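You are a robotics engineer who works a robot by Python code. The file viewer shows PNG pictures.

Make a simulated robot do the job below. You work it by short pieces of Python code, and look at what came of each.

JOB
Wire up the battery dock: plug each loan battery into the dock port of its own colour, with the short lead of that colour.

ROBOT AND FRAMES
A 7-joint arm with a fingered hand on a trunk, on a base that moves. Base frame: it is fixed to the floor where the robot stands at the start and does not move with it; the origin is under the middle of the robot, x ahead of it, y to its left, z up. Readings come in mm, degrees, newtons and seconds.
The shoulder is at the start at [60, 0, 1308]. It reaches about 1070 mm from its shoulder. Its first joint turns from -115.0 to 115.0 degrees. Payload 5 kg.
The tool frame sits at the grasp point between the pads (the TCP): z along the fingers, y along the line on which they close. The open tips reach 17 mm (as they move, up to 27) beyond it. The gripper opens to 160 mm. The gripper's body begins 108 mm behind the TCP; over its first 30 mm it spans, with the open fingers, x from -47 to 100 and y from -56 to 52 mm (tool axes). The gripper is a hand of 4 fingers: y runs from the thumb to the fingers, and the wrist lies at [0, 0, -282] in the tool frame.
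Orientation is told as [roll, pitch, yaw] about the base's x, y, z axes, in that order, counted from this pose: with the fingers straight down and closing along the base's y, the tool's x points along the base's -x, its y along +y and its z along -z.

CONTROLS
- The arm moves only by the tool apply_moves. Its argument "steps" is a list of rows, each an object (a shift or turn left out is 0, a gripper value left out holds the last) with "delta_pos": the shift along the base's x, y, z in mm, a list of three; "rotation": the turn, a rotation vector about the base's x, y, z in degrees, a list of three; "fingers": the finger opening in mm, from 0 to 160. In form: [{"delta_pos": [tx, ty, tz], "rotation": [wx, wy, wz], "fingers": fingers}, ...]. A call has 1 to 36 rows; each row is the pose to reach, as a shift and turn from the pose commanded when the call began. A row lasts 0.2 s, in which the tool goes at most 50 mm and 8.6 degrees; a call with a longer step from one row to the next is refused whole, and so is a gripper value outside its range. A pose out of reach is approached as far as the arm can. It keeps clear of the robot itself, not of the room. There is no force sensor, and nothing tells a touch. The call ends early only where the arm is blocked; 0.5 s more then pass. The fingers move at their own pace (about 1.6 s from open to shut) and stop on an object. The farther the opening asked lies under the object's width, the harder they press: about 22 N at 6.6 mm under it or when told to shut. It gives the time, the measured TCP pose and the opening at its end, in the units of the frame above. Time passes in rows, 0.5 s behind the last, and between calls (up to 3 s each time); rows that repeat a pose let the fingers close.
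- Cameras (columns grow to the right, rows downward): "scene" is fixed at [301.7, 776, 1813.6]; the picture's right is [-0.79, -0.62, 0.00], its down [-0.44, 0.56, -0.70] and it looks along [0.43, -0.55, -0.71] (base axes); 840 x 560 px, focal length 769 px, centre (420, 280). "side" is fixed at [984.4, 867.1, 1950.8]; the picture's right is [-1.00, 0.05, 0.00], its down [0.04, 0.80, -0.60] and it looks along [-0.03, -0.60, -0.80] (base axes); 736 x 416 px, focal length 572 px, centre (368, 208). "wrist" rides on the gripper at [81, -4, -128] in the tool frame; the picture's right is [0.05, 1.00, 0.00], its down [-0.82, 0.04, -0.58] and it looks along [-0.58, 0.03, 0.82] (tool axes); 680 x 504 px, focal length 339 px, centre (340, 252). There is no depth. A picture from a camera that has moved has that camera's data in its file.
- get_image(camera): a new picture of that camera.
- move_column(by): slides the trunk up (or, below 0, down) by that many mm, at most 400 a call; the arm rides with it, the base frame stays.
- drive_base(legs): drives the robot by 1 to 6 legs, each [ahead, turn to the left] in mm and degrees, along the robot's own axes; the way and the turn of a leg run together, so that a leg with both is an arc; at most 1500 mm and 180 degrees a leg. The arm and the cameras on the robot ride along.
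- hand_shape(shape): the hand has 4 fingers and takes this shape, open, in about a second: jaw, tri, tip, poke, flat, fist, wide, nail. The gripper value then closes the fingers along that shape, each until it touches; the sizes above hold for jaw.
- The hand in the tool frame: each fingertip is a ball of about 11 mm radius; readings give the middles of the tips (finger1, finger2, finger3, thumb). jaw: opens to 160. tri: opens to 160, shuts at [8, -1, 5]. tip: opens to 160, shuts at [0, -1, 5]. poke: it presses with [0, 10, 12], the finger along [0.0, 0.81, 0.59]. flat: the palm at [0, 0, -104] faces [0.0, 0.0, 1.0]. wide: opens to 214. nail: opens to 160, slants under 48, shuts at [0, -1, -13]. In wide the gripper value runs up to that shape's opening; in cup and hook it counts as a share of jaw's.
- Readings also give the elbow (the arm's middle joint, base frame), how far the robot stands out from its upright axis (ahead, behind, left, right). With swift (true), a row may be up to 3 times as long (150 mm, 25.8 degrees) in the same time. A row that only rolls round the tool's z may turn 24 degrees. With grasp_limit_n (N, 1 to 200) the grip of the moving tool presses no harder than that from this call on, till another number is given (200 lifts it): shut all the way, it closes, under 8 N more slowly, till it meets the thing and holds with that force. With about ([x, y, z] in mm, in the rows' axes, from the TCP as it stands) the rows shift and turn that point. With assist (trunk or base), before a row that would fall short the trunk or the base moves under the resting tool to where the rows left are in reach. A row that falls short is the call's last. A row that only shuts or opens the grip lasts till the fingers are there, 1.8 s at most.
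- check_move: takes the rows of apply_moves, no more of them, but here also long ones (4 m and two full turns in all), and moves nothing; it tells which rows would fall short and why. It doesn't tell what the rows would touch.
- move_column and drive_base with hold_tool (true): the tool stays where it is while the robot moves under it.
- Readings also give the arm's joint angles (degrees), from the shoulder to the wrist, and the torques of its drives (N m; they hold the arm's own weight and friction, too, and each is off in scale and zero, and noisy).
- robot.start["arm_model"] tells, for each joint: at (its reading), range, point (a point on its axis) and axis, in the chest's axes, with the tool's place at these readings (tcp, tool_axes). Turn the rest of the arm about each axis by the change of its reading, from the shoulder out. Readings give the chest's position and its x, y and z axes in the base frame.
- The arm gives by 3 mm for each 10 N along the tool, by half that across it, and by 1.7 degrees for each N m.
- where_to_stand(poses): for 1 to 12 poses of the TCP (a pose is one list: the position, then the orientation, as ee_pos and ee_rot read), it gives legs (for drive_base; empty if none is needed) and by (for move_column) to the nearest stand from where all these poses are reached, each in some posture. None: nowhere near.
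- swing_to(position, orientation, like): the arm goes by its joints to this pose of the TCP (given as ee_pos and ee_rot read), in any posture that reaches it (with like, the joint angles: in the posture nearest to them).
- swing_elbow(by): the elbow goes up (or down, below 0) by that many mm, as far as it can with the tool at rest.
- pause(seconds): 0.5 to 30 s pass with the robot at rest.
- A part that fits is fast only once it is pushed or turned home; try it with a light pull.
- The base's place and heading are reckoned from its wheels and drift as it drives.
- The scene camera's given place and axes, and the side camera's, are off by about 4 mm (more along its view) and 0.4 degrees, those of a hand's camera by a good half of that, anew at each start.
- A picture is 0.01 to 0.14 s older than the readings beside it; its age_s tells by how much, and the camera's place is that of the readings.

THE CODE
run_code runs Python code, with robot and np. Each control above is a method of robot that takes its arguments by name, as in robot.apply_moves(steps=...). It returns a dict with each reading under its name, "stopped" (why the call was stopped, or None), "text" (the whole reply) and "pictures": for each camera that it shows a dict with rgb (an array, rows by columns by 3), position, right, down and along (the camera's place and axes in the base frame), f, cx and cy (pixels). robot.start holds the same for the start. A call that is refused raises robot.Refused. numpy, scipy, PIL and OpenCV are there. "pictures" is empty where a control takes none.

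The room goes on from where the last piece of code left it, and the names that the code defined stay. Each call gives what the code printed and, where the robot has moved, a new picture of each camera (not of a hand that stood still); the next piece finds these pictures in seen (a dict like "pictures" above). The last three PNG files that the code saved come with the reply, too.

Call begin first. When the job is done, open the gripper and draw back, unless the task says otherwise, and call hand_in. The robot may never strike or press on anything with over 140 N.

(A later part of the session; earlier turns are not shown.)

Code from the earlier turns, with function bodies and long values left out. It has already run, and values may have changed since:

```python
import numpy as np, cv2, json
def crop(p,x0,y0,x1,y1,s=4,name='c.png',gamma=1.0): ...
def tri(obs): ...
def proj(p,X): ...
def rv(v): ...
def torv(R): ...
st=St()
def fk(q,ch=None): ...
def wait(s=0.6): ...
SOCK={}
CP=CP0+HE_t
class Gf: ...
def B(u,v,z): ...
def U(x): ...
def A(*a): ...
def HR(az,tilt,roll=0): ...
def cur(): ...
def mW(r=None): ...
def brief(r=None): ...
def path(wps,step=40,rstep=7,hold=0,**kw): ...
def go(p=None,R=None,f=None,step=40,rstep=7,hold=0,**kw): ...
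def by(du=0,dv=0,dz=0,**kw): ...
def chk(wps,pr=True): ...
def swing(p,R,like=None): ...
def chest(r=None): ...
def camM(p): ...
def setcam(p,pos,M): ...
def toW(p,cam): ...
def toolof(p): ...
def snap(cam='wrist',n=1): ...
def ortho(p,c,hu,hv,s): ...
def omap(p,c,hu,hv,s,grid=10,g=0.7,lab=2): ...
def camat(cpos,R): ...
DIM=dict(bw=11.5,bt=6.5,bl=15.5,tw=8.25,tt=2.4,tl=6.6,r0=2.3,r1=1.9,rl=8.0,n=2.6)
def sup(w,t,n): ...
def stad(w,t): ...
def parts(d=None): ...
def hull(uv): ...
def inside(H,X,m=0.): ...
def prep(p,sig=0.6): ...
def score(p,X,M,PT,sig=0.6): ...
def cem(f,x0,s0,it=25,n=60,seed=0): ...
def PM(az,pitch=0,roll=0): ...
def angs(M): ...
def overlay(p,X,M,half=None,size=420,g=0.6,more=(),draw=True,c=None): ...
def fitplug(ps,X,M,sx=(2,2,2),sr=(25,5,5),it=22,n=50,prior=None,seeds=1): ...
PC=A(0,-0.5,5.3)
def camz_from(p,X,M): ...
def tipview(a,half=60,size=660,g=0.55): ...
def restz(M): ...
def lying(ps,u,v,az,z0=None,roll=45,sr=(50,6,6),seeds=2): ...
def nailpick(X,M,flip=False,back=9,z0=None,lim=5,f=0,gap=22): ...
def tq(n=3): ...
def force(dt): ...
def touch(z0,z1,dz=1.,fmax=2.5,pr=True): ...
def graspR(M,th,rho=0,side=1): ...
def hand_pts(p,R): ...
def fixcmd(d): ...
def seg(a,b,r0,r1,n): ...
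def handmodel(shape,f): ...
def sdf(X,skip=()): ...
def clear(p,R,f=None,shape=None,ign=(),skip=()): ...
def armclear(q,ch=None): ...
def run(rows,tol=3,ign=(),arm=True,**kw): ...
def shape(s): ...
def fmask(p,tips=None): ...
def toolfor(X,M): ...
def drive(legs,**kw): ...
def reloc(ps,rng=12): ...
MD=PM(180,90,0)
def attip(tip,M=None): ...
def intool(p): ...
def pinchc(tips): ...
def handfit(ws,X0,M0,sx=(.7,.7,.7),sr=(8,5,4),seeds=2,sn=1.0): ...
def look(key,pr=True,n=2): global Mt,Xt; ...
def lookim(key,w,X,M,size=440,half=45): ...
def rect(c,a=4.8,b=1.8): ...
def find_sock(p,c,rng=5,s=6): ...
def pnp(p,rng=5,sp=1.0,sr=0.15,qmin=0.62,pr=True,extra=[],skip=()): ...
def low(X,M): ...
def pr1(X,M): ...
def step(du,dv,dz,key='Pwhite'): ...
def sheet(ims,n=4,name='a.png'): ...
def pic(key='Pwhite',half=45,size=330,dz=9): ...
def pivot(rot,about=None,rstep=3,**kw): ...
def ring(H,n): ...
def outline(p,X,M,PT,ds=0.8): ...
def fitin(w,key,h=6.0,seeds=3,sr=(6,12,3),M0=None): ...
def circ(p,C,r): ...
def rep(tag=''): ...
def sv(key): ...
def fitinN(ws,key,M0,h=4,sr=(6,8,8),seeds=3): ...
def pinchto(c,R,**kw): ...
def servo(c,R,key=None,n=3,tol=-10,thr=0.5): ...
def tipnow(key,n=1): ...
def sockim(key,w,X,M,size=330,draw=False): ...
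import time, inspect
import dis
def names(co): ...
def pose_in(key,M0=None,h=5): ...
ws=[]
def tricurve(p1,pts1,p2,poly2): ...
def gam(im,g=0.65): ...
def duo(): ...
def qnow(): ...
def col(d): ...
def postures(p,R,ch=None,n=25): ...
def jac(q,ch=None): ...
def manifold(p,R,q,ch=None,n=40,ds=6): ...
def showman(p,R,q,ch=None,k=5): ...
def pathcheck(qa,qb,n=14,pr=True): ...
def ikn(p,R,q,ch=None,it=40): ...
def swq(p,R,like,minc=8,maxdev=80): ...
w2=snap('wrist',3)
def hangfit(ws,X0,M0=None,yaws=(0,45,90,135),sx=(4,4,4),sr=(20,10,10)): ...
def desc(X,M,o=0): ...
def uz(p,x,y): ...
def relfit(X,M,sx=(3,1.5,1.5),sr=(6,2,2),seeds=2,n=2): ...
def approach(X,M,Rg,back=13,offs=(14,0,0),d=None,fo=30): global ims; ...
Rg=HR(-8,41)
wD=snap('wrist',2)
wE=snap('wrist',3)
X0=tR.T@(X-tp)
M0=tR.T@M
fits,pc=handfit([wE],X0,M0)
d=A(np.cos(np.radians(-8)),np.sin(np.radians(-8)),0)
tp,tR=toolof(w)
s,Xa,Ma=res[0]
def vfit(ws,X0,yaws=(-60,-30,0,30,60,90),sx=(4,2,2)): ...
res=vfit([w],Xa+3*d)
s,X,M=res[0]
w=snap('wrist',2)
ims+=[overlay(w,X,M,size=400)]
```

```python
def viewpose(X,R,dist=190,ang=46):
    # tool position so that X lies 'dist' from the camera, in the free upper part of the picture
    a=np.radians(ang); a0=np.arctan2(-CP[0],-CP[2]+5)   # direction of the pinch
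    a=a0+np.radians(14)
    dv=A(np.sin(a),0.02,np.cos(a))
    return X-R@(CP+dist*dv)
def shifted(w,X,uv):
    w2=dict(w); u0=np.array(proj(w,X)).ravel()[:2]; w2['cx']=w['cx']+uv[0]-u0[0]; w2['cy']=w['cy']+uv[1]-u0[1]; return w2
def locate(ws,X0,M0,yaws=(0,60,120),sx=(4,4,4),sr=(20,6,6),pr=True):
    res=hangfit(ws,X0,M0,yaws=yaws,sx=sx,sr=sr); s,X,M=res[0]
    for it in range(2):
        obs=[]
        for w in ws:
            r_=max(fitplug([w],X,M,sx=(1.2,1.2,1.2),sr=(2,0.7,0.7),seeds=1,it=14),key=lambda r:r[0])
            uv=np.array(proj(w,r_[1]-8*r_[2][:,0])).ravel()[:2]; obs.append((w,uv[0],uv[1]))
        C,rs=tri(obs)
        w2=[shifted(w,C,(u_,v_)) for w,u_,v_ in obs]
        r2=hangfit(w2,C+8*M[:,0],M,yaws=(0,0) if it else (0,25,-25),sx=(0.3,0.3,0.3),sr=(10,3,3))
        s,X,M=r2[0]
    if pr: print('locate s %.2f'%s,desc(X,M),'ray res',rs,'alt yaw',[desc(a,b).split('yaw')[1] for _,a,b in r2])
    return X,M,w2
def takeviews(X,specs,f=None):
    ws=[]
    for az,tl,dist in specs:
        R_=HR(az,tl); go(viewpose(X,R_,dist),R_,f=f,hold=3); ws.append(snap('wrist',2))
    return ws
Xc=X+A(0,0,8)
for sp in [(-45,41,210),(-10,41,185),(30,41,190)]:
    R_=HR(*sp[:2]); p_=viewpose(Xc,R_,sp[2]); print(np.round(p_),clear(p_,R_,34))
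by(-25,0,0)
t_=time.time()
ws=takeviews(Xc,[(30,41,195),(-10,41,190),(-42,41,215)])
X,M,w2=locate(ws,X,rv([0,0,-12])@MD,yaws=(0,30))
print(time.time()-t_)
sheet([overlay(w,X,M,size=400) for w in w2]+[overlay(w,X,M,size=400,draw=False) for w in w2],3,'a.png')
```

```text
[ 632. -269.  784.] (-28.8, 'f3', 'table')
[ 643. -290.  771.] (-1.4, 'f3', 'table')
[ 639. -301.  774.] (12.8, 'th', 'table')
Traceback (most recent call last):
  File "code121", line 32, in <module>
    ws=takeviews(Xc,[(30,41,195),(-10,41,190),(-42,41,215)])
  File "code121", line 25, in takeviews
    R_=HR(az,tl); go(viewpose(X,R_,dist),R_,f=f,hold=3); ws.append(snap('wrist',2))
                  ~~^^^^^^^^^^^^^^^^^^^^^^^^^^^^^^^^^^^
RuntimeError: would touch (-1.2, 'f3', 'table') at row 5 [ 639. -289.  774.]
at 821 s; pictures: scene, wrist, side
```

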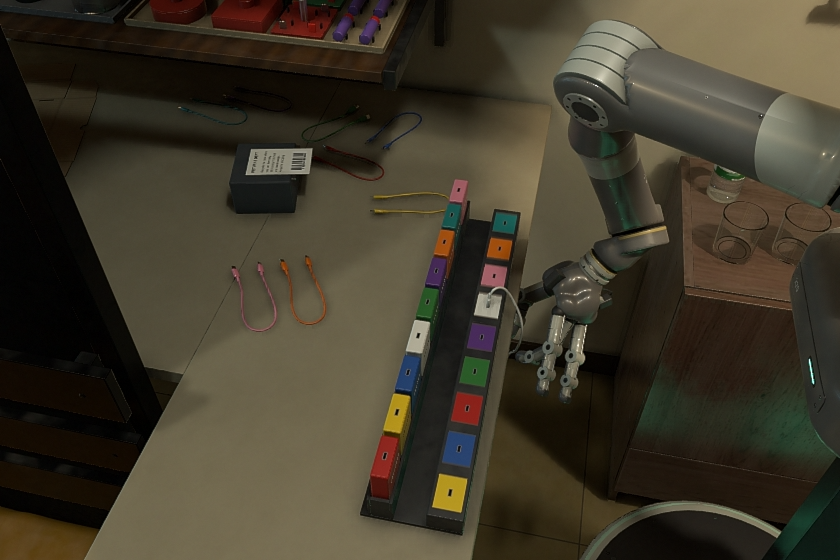

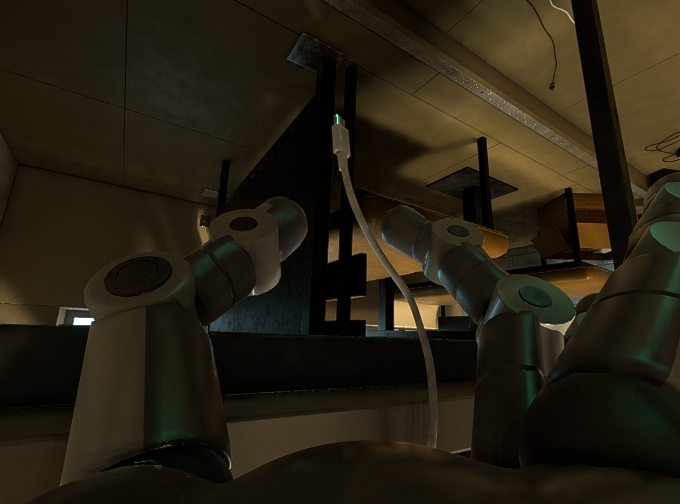

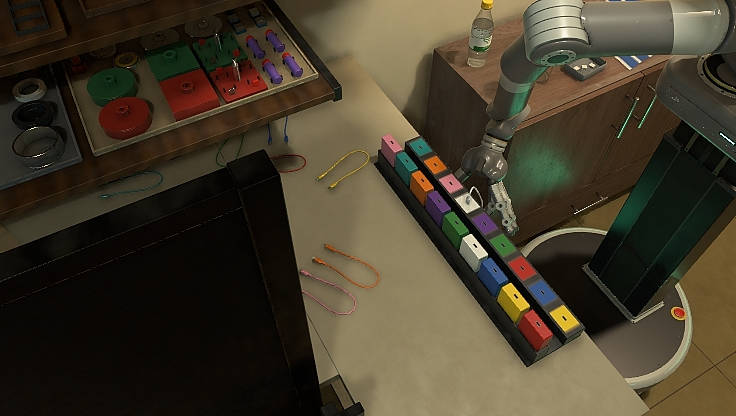

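```python
def viewpose(X,R,dist=190,off=0):
    a=np.arctan2(-CP[0],-CP[2]+5)+np.radians(off)
    return X-R@(CP+dist*A(np.sin(a),0.035,np.cos(a)))
for sp in [(-40,45,225),(-8,45,200),(30,45,200)]:
    R_=HR(*sp[:2]); p_=viewpose(Xc,R_,sp[2]); print(np.round(p_),clear(p_,R_,44))
t_=time.time()
by(-30,-12,-10,f=44)
ws=takeviews(Xc,[(30,45,200),(-8,45,200),(-40,45,225)])
X,M,w2=locate(ws,X,rv([0,0,-12])@MD,yaws=(0,30))
print(time.time()-t_); brief()
sheet([overlay(w,X,M,size=400) for w in w2]+[overlay(w,X,M,size=400,draw=False) for w in w2],3,'a.png')
```

```text
[ 599. -250.  737.] (20.7, 'f3', 'apron')
[ 608. -289.  731.] (55.4, 'f3', 'apron')
[ 614. -318.  731.] (59.4, 'body', 'table')
locate s 0.64 X [ 653.8 -295.2  709.6] lean [-5.8  2.7] yaw -19.3 ray res [0.68, 0.78, 0.8] alt yaw [' -19.3', ' -19.3']
44.31687808036804
t 825.9 at [ 600.  -250.9  738.1] err [ 0.7 -0.7  0.9] rerr [0.1 0.1 0.2] gap 43.4 q [ 36  92  14 121  40 -95 -72] elb [ 537. -300. 1276.]
at 826 s; pictures: scene, wrist, side, a.png
```

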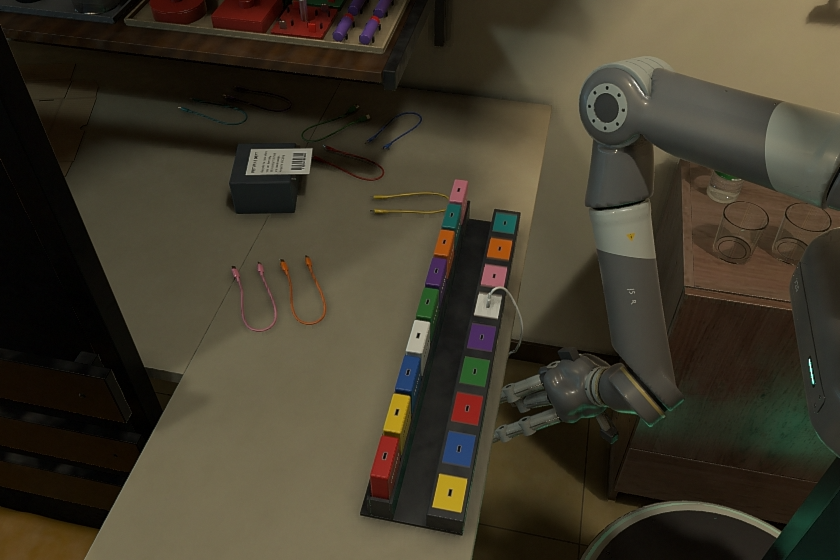

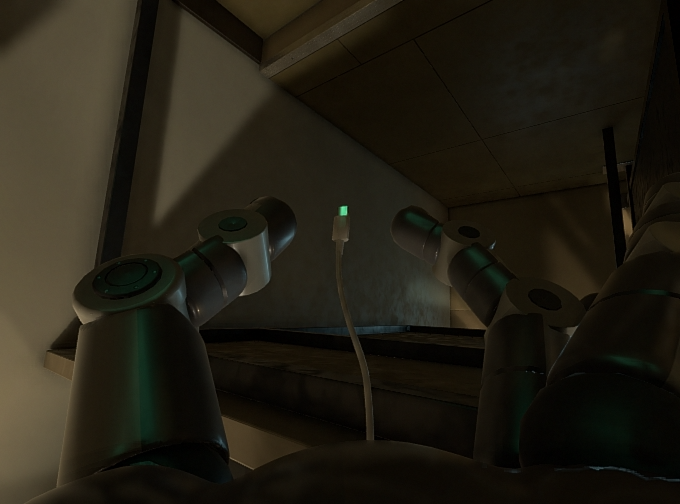

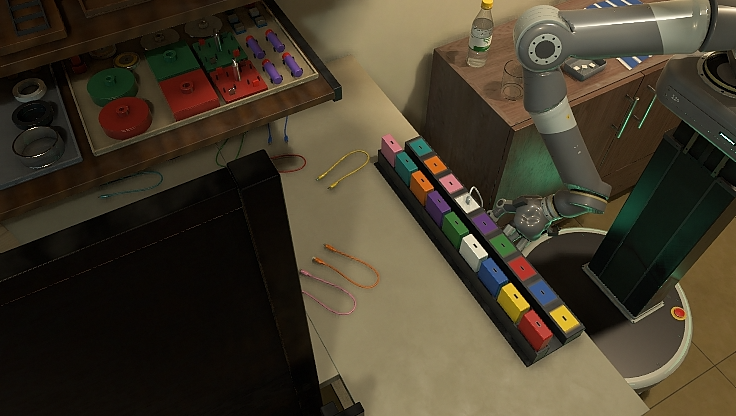

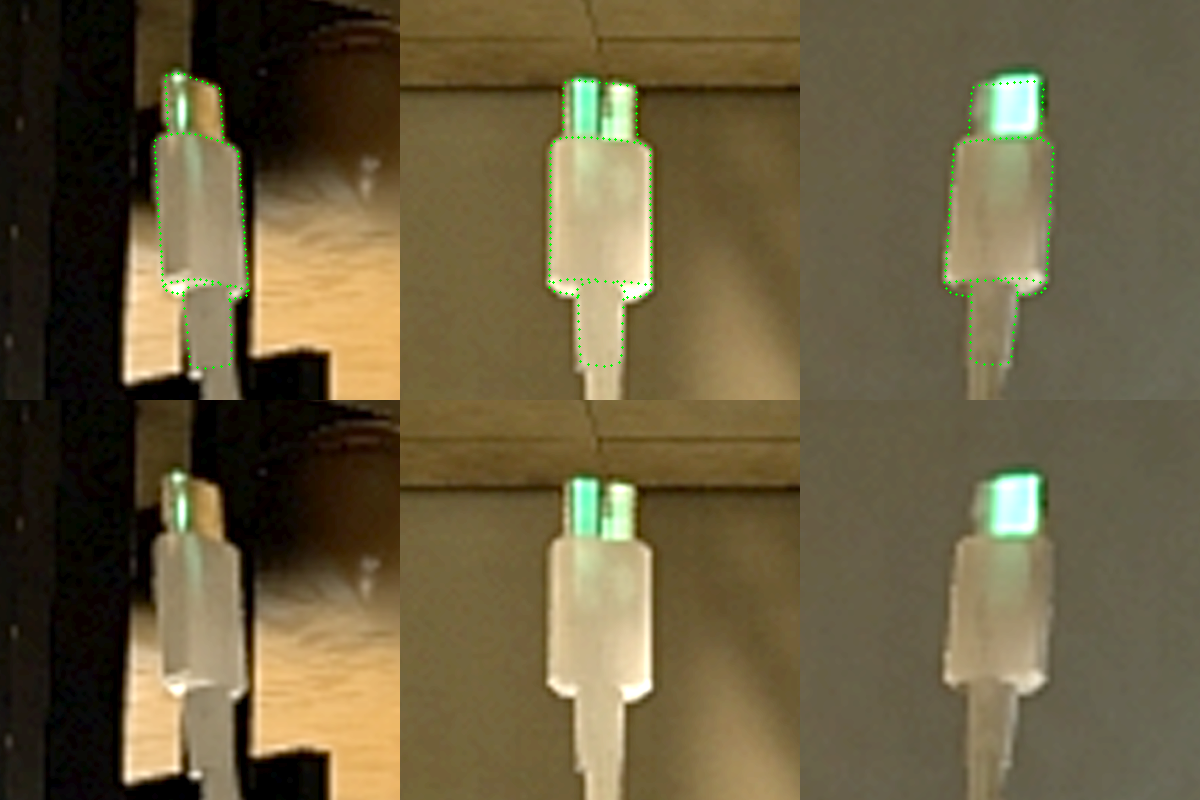

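```python
def slidein(X,M,Rg,back=13,fo=30,lead=25):
    d=Rg[:,2]-M[:,0]*(Rg[:,2]@M[:,0]); d=d/np.linalg.norm(d)
    cg=X-M[:,0]*back
    pinchto(cg-d*(lead+15),Rg,f=fo); pinchto(cg-d*lead,Rg); pinchto(cg,Rg,hold=3,step=10)
    w=snap('wrist',2); fmask(w)
    r_=max(fitplug([w],X,M,sx=(0.8,0.8,0.8),sr=(1,0.5,0.5),seeds=1,it=14),key=lambda r:r[0])
    tp,tR=toolof(w); e=r_[1]-r_[2][:,0]*back-(tp+tR@PC)
    print('err(d,y,ax)',np.round([e@d,e@Rg[:,1],e@M[:,0]],1))
    ims.append(overlay(w,X,M,size=400))
    return w,r_[1],r_[2],e
ims=[]
Rg=HR(-17,40)
w,Xa,Ma,e=slidein(X,M,Rg)
go(f=17,hold=2); w=snap('wrist',2); ims.append(overlay(w,X,M,size=400))
go(f=0,hold=6,grasp_limit_n=4); wE=snap('wrist',2); ims.append(overlay(wE,X,M,size=400,draw=False))
brief(); print(st.r['fingertips'])
sheet(ims,3,'a.png')
```

```text
err(d,y,ax) [-0.5 -1.3 -0.2]
t 833.8 at [ 649.7 -292.6  725.7] err [ 0.4  0.5 -0.9] rerr [-0.  -0.1 -0. ] gap 7.8 q [ 32  85   0 114   7 -69 -76] elb [ 554. -283. 1327.] 
[[29.7, 105.3, -1.0], [0.0, 14.2, 6.4], [-30.4, 105.5, -1.1], [0.2, -16.7, 4.2]]
at 834 s; pictures: scene, wrist, side, a.png
```

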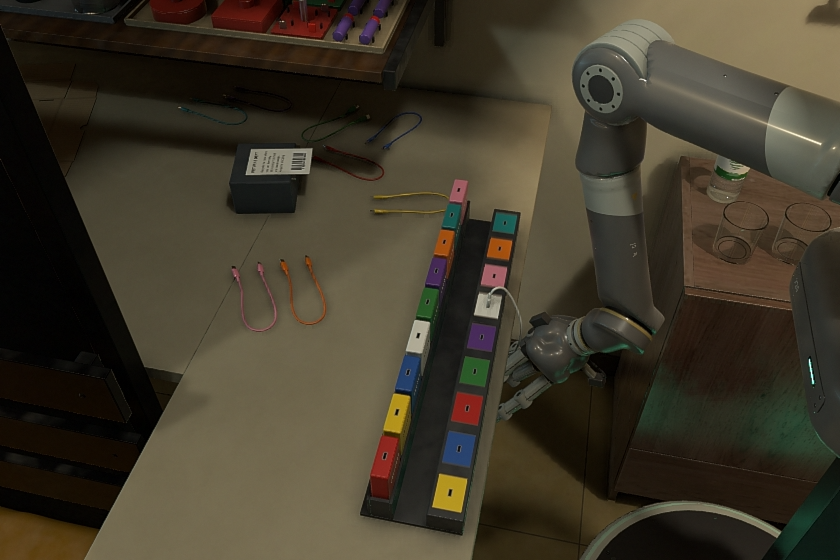

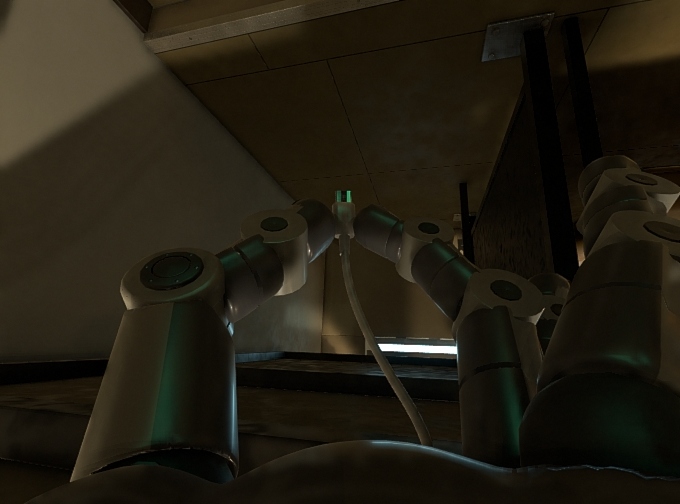

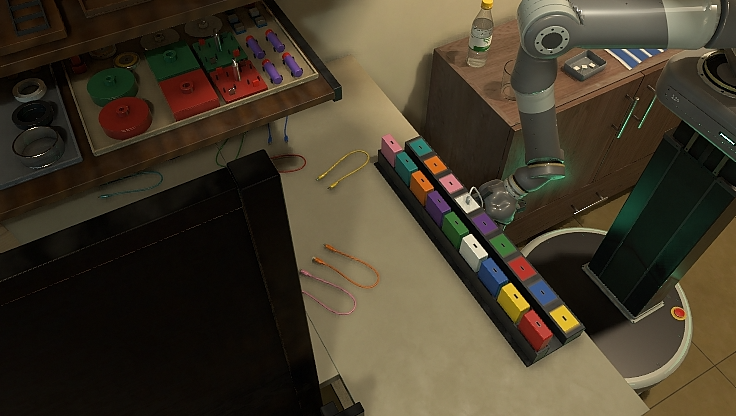

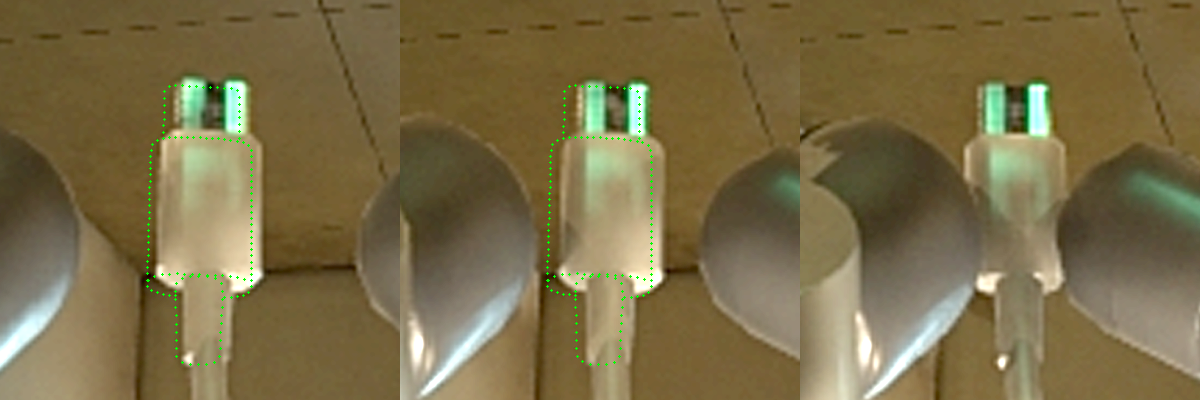

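```python
ims=[]
tp,tR=toolof(wE); X0=tR.T@(Xa-tp); M0=tR.T@Ma; X0[1]+=1.0
fits,pc=handfit([wE],X0,M0,sr=(4,2,2))
for s,Xb,Mb in fits: print('soft %.2f'%s,np.round(Xb,2),np.round(torv(M0.T@Mb),1))
ims.append(overlay(intool(wE),fits[0][1],fits[0][2],size=400))
go(f=0,hold=3,grasp_limit_n=10); go(f=0,hold=5,grasp_limit_n=200); wF=snap('wrist',3)
brief(); print(st.r['fingertips'])
fits,pc=handfit([wF],X0,M0,sr=(4,2,2))
for s,Xb,Mb in fits: print('hard %.2f'%s,np.round(Xb,2),np.round(torv(M0.T@Mb),1))
print(X0,M0,pc)
ims.append(overlay(intool(wF),fits[0][1],fits[0][2],size=400)); ims.append(overlay(intool(wF),fits[0][1],fits[0][2],size=400,draw=False))
sheet(ims,3,'a.png')
```

```text
soft 0.50 [ 6.89 -1.25 15.84] [4.2 1.  2.5]
soft 0.50 [ 6.98 -1.18 15.69] [-0.7  0.2  2. ]
t 836.0 at [ 649.8 -292.6  725.7] err [ 0.5  0.5 -0.9] rerr [-0.  -0.1 -0. ] gap 8.3 q [ 32  85   0 114   7 -69 -76] elb [ 554. -283. 1327.] 
[[29.9, 95.2, 4.5], [0.1, 12.8, 6.4], [-29.8, 95.0, 4.0], [0.0, -15.2, 2.7]]
hard 0.46 [ 6.75 -1.29 15.11] [1.2 0.3 2.8]
hard 0.46 [ 6.79 -1.31 15.07] [1.8 0.1 2.9]
[ 7.41 -0.71 15.7 ] [[ 0.56  0.03  0.83]
 [-0.   -1.    0.03]
 [ 0.83 -0.02 -0.56]] [ 0.03 -0.49  4.76]
at 836 s; pictures: scene, wrist, side, a.png
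```

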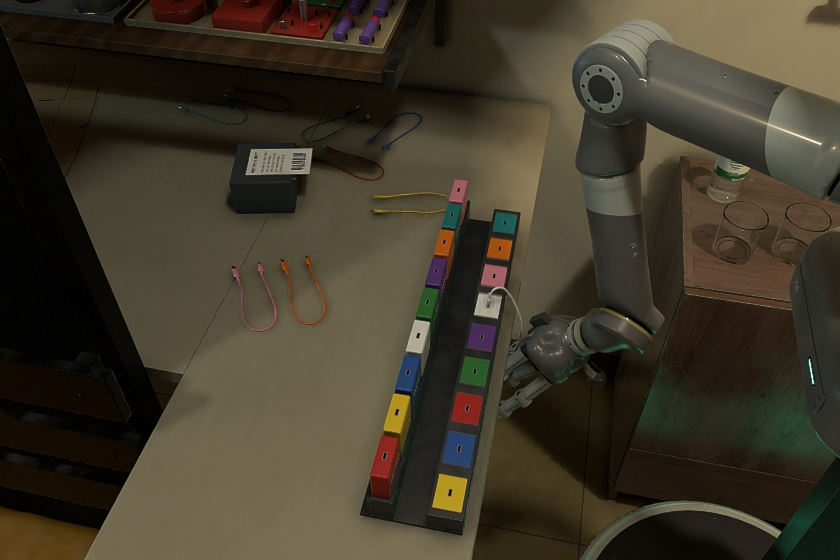

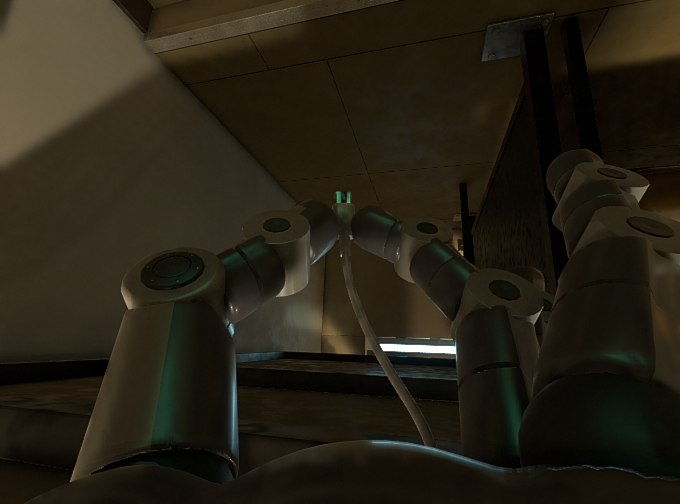

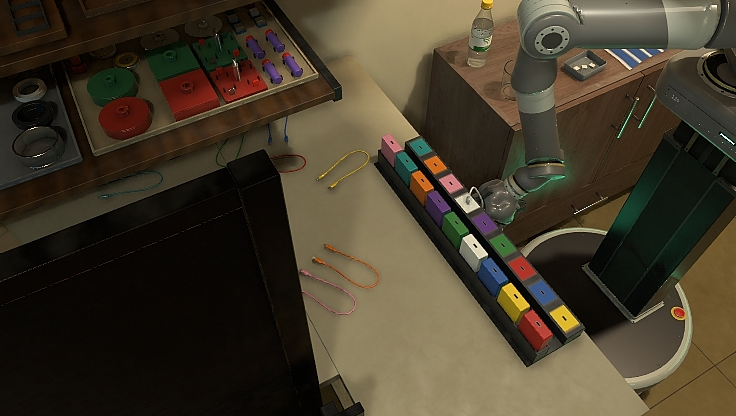

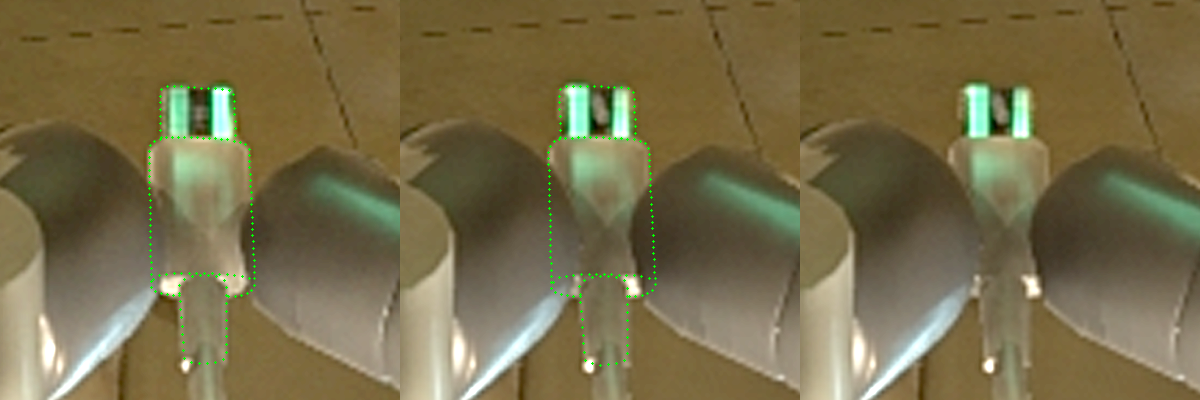

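```python
Xt,Mt=fits[0][1],fits[0][2]
by(-45,10,15,step=15); go(A(575,-280,790),HR(-10,35))
swq(A(560,-260,920),HR(0,15),[30,45,0,138,-20,-18,-95])
swq(A(590,-235,1080),HR(0,0),[21,26,-2,128,-3,32,-122])
ims=[]; duo()
pinchto(A(630,-160,1105),HR(-50,0)); pinchto(A(695,-125,1105),HR(-100,0)); duo()
pinchto(A(770,-115,1085),HR(-150,0)); pinchto(A(785,-115,1060),HR(-180,10)); duo(); brief()
p_,R_=toolfor(SOCK['Bwhite']+A(0,0,7.3+25),rv([0,0,180])@MD); print(p_,R_); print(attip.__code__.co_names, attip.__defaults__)
sheet(ims,6,'a.png')
```

```text
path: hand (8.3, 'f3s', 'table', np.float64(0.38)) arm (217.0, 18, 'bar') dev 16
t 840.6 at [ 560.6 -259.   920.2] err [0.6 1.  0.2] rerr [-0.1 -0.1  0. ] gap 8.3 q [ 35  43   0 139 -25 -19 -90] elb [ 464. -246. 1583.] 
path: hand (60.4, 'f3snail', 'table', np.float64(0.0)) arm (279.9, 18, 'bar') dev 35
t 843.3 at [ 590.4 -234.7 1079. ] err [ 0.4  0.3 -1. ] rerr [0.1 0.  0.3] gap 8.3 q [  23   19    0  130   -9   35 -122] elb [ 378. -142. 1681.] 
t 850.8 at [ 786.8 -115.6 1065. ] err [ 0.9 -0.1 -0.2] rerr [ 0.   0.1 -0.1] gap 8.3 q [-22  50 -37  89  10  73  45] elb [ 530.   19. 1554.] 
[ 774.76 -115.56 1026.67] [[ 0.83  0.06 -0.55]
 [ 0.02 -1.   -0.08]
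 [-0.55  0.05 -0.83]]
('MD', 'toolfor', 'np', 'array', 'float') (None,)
at 851 s; pictures: scene, wrist, side, a.png
```

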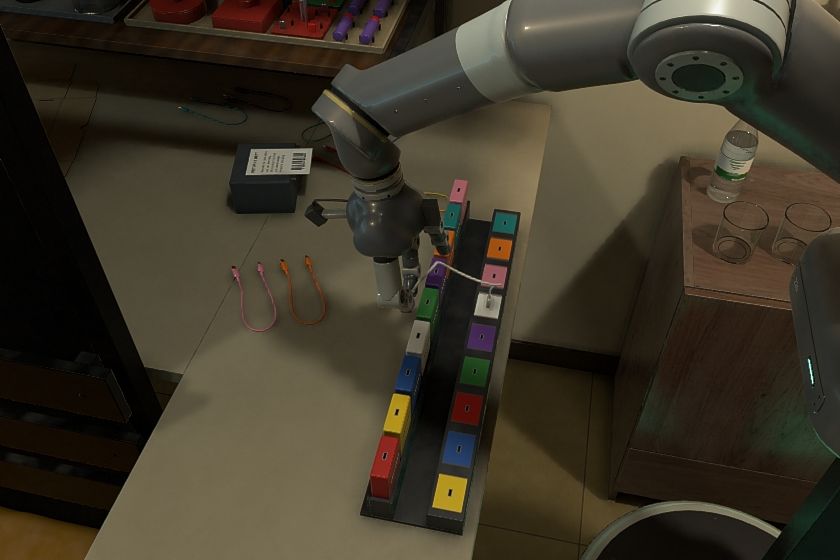

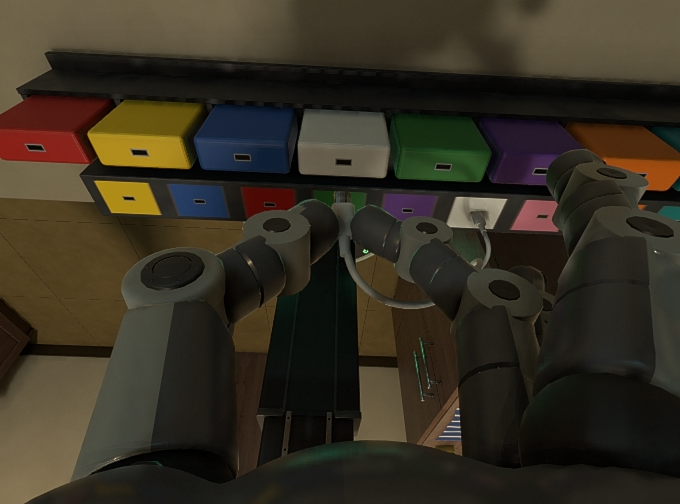

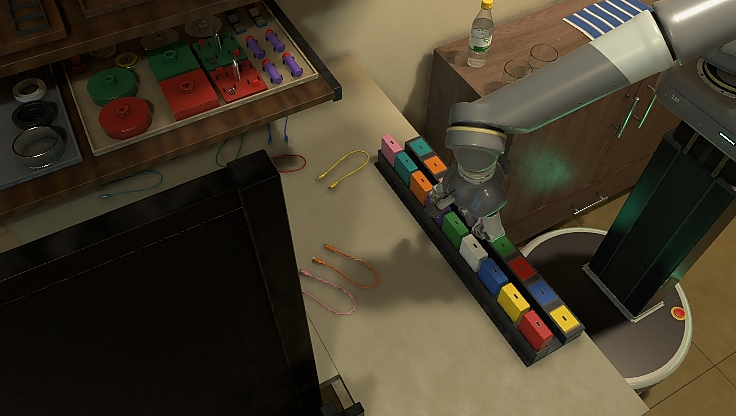

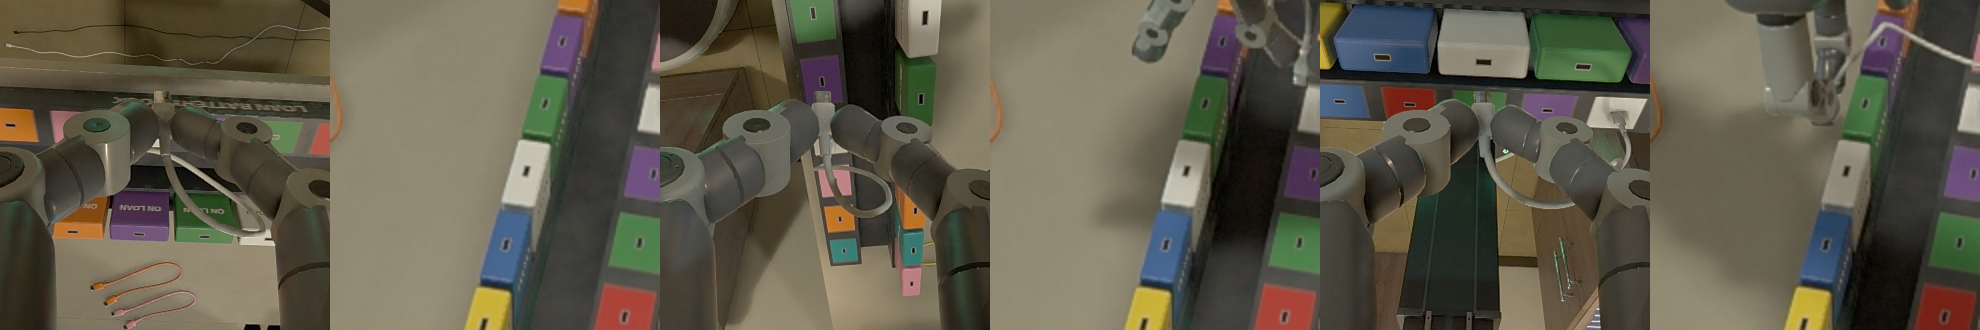

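```python
def tstate(key,refit=False,n=2,pr=True,skip=True):
    global Xt,Mt
    w=pnp(snap('wrist',n),skip=(key,) if skip else (),pr=False)
    if refit:
        fits,pc=handfit([w],Xt,Mt,sx=(0.3,0.3,0.3),sr=(2,1.5,1.5),seeds=2)
        s,Xa,Ma=fits[0]
        if pr: print('  refit %.2f'%s,np.round(Xa-Xt,2),np.round(torv(Mt.T@Ma),1))
        if refit==2: Xt,Mt=Xa,Ma
    tp,tR=toolof(w); X=tp+tR@Xt; M=tR@Mt; tip=X+7.3*M[:,0]-SOCK[key]
    if pr: print('  tip',np.round(tip,2),desc(X,M).split(']',1)[1],'pinch h %.1f'%((tp+tR@PC)[2]-SOCK[key][2]),'n',len(w['good']) if hasattr(w['good'],'__len__') else w['good'])
    return w,X,M,tip
def sockview(key,w,X,M,draw=True,half=40,size=330):
    return overlay(w,X,M,half=half,size=size,more=[rect(SOCK[key])] if draw else (),draw=draw,c=proj(w,SOCK[key]+A(0,0,7)))
def hover(key,h=1.5,off=(0,0),n=5,thr=0.3):
    for i in range(n):
        w,X,M,tip=tstate(key)
        e=A(off[0],off[1],h)-tip
        if np.hypot(*e[:2])<thr and abs(e[2])<0.8: break
        p_,R_=cur(); path([(p_+e+A(0,0,2.5),R_),(p_+e,R_)],hold=1,tol=-10)
    return w,X,M,tip
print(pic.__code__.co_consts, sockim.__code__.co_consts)
dis.dis(pic)
key='Bwhite'; Mw=rv([0,0,183])@MD
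p_,R_=attip(SOCK[key]+A(0,0,30),Mw); print(clear(p_-A(0,0,37),R_,0))
go(p_,R_,hold=1); brief()
w,X,M,tip=tstate(key,refit=1,skip=False)
```

```text
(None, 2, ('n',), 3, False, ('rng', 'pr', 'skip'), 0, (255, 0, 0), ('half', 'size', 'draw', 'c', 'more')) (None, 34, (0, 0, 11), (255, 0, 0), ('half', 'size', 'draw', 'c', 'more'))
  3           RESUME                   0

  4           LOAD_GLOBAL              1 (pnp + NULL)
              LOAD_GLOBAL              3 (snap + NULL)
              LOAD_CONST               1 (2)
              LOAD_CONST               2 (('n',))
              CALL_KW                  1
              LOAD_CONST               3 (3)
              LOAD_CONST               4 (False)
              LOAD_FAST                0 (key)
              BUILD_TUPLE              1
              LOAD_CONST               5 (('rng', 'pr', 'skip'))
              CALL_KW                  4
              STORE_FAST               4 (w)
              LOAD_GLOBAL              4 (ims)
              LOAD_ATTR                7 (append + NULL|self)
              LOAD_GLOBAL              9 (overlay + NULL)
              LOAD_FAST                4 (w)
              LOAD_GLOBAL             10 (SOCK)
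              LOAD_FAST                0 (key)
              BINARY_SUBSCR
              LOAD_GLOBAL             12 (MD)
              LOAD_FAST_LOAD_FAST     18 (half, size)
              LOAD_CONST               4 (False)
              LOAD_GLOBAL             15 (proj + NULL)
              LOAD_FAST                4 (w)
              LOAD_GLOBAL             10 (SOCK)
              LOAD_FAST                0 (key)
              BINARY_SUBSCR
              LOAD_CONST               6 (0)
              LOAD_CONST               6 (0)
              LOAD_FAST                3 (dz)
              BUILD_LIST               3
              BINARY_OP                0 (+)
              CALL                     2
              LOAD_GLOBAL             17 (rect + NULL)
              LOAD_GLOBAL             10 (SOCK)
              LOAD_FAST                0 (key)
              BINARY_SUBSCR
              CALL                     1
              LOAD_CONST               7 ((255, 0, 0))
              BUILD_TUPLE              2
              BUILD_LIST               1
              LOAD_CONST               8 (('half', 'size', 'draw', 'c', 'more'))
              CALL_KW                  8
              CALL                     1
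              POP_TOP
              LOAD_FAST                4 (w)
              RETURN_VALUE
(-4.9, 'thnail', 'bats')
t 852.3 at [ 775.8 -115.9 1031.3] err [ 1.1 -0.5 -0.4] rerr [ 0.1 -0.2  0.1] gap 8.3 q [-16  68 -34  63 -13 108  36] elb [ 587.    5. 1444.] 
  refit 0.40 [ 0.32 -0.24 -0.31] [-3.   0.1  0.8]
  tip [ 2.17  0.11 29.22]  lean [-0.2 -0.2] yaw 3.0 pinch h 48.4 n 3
at 852 s; pictures: scene, wrist, side
```

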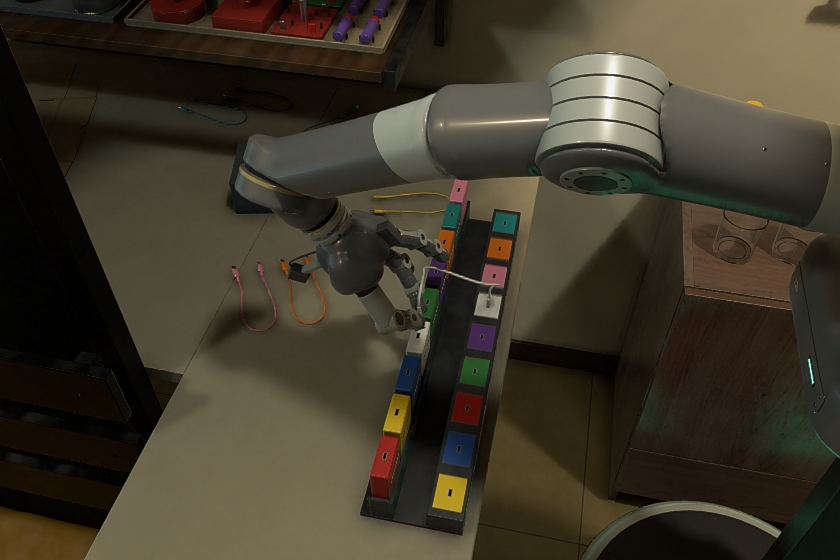

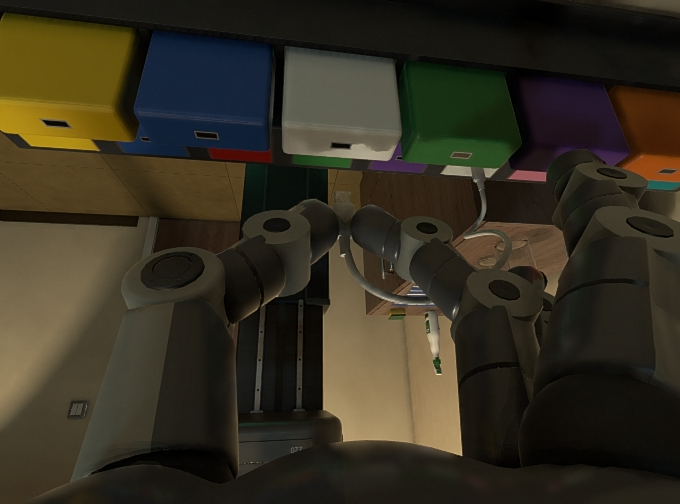

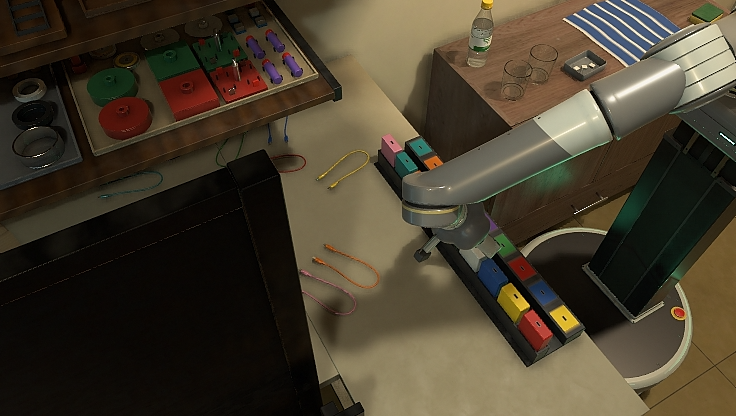

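```python
def sockview(key,w,X,M,draw=True,half=36,size=400):
    return overlay(w,X,M,half=half,size=size,more=[(rect(SOCK[key]),(255,0,0))] if draw else (),draw=draw,c=proj(w,SOCK[key]+A(0,0,9))[0])
print(proj(w,SOCK[key]))
ims=[]
p_,R_=cur(); go(p_-tip+A(0,0,6),R_,tol=-10,hold=1)
w,X,M,tip=hover(key,h=2.0)
w,X,M,tip=tstate(key,refit=1,n=3)
ims+=[sockview(key,w,X,M),sockview(key,w,X,M,False)]
sheet(ims,3,'a.png')
```

```text
[340.91 145.87]
  tip [-0.86 -0.28  6.06]  lean [-0.2 -0.3] yaw 2.9 pinch h 25.3 n 3
  tip [0.45 0.24 1.7 ]  lean [-0.1 -0.3] yaw 3.0 pinch h 20.9 n 3
  tip [-0.04  0.18  2.03]  lean [-0.2 -0.3] yaw 3.0 pinch h 21.3 n 3
  refit 0.43 [ 0.37 -0.17 -0.33] [ 5.8 -0.6  1.1]
  tip [-0.04  0.18  2.03]  lean [-0.2 -0.3] yaw 3.0 pinch h 21.3 n 3
Traceback (most recent call last):
  File "code127", line 8, in <module>
    ims+=[sockview(key,w,X,M),sockview(key,w,X,M,False)]
          ~~~~~~~~^^^^^^^^^^^
  File "code127", line 2, in sockview
    return overlay(w,X,M,half=half,size=size,more=[(rect(SOCK[key]),(255,0,0))] if draw else (),draw=draw,c=proj(w,SOCK[key]+A(0,0,9))[0])
IndexError: invalid index to scalar variable.
at 855 s; pictures: scene, wrist, side
```

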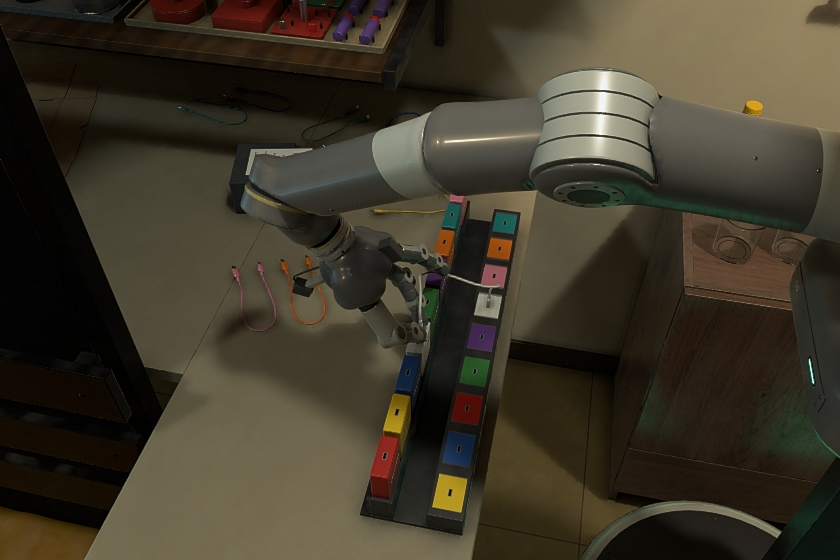

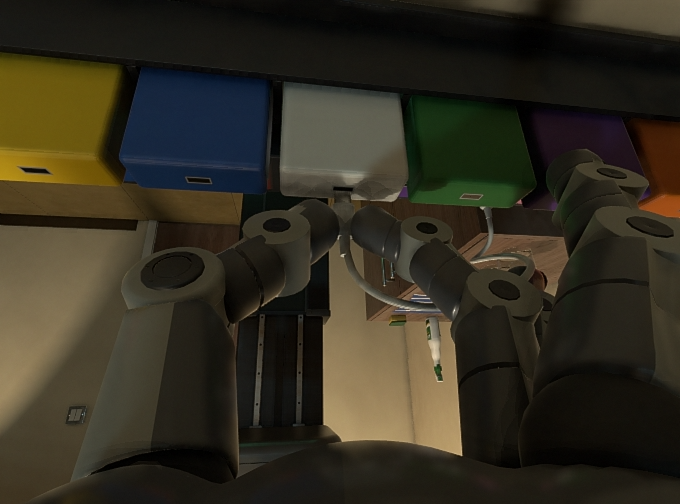

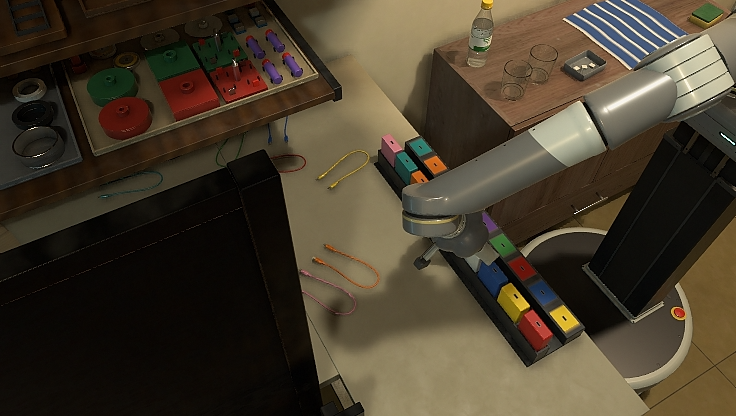

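```python
def sockview(key,w,X,M,draw=True,half=32,size=330):
    return overlay(w,X,M,half=half,size=size,more=[(rect(SOCK[key]),(255,0,0))] if draw else (),draw=draw,c=proj(w,SOCK[key]+A(0,0,9)))
ims=[sockview(key,w,X,M),sockview(key,w,X,M,False)]
def land(key,fmax=3,hmin=-3,dz=0.9,n=9,t0=None,show=True):
    t0=tq(3) if t0 is None else t0
    for i in range(n):
        by(0,0,-dz,tol=-10,hold=1)
        F=force(tq(3)-t0); print('F',np.round(F,1),end='')
        w,X,M,tip=tstate(key)
        if show: ims.append(sockview(key,w,X,M,False))
        if F[2]>fmax or tip[2]<hmin: break
    return w,X,M,tip,F,t0
w,X,M,tip,F,t_free=land(key)
sheet(ims,4,'a.png')
```

```text
F [-0.1 -0.1 -0.2]  tip [-0.    0.18  2.01]  lean [-0.2 -0.3] yaw 3.0 pinch h 21.2 n 3
F [ 0.1 -0.2  2.1]  tip [0.11 0.29 1.48]  lean [-0.2 -0.2] yaw 3.0 pinch h 20.7 n 3
F [-0.1 -0.1  5.1]  tip [0.71 0.42 1.06]  lean [-0.2 -0.2] yaw 3.0 pinch h 20.3 n 3
at 860 s; pictures: scene, wrist, side, a.png
```

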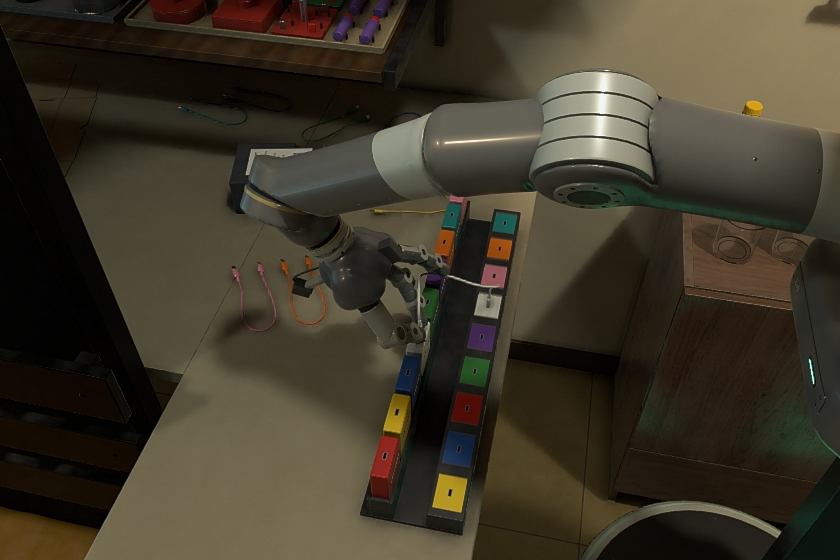

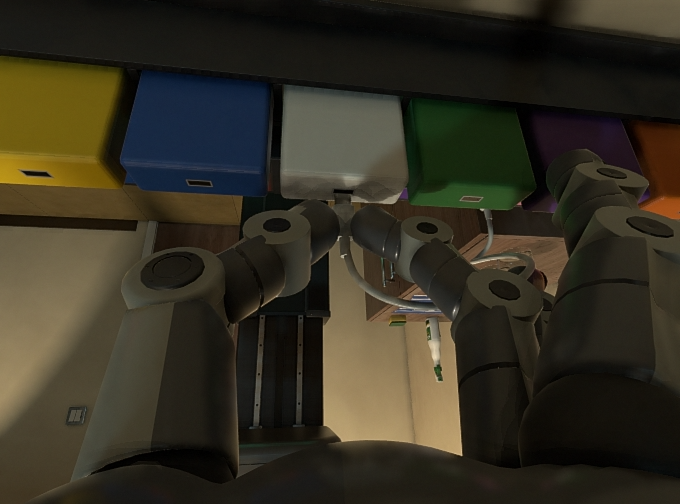

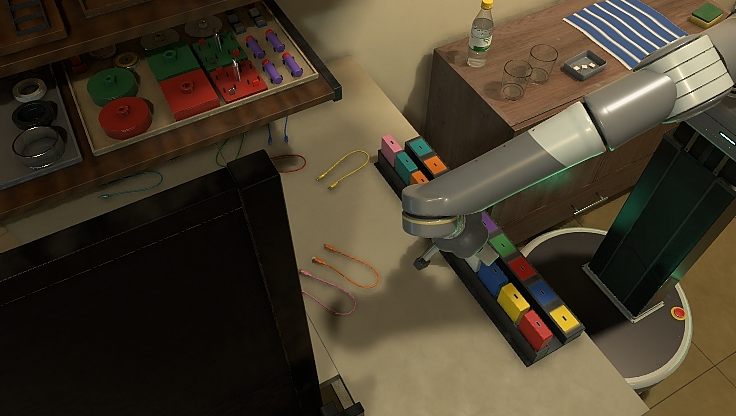

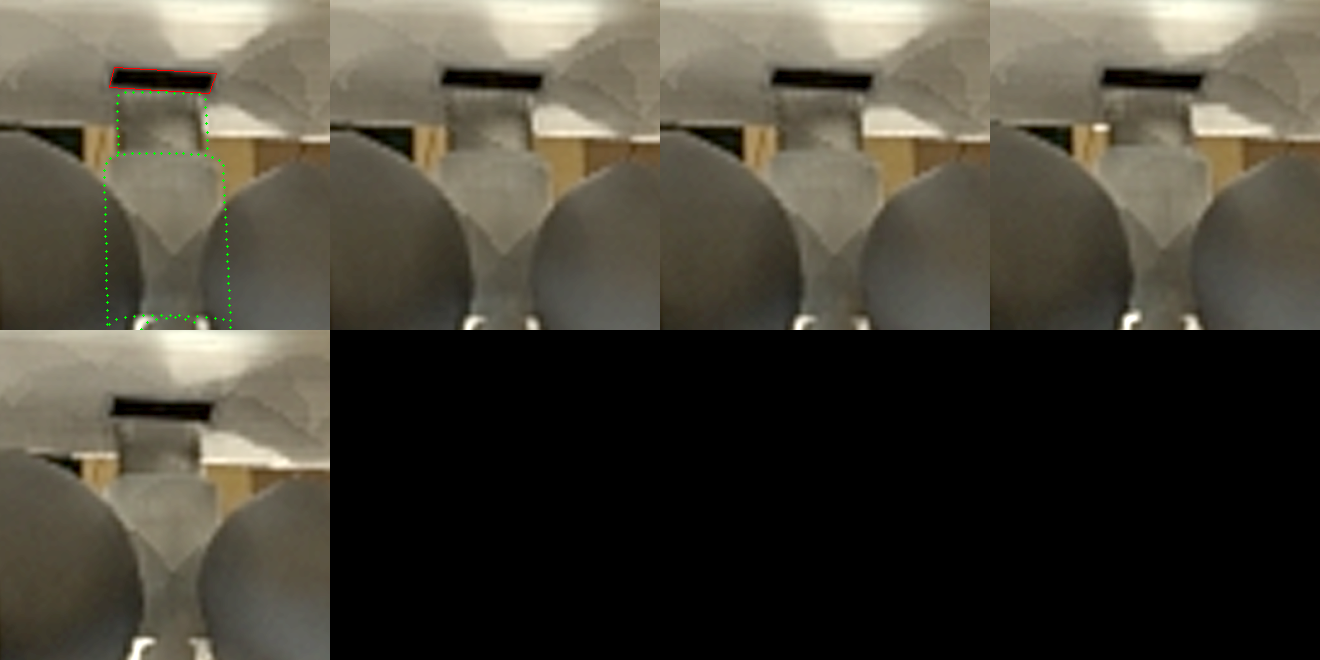

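```python
dt=tq(6)-t_free; print('dt',np.round(dt,2))
q=np.array(qnow()); p_,R_,P,Ax=fk(q)
def pred(pt,F): return np.array([Ax[i]@np.cross(pt-P[i],F) for i in range(7)])/1000
for nm,pt in (('tip',p_+R_@(Xt+7*Mt[:,0])),('f1',p_+R_@A(30,95,10)),('f3',p_+R_@A(-30,95,10))):
    J=np.array([pred(pt,e) for e in np.eye(3)]).T
    F=np.linalg.lstsq(J,-dt,rcond=None)[0]; print(nm,np.round(F,1),np.round(J@F+dt,2))
print(st.r['fingertips'])
w=pnp(snap('wrist',6),skip=(key,),pr=False)
tp,tR=toolof(w)
print([np.round(tp+tR@A(*f)-SOCK[key],1) for f in st.r['fingertips']])
sheet([sockview(key,w,X,M,False,half=22,size=660),sockview(key,w,X,M,True,half=22,size=660)],2,'a.png')
crop(w,520,130,680,260,s=5,name='b.png',gamma=0.5)
```

```text
dt [-0.07  2.6   1.03  0.74  0.34 -0.31 -0.02]
tip [ 0.1 -0.2  5. ] [ 0.03 -0.01  0.05 -0.01 -0.04  0.01 -0.02]
f1 [-0.2  0.3  4.8] [-0.23  0.13 -0.09 -0.03 -0.21 -0.06  0.24]
f3 [0.3 0.3 4.9] [-0.27  0.18 -0.11 -0.05 -0.3  -0.04  0.2 ]
[[29.9, 95.2, 4.5], [0.3, 12.3, 5.1], [-30.5, 95.2, 5.0], [0.3, -14.3, 3.9]]
[array([ 36.1, -92.9,   9.4]), array([  2.2, -12.5,  21. ]), array([-14.5, -96.7,  42.2]), array([ 0. , 14. , 20.6])]
at 863 s; pictures: scene, wrist, side, a.png, b.png
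```

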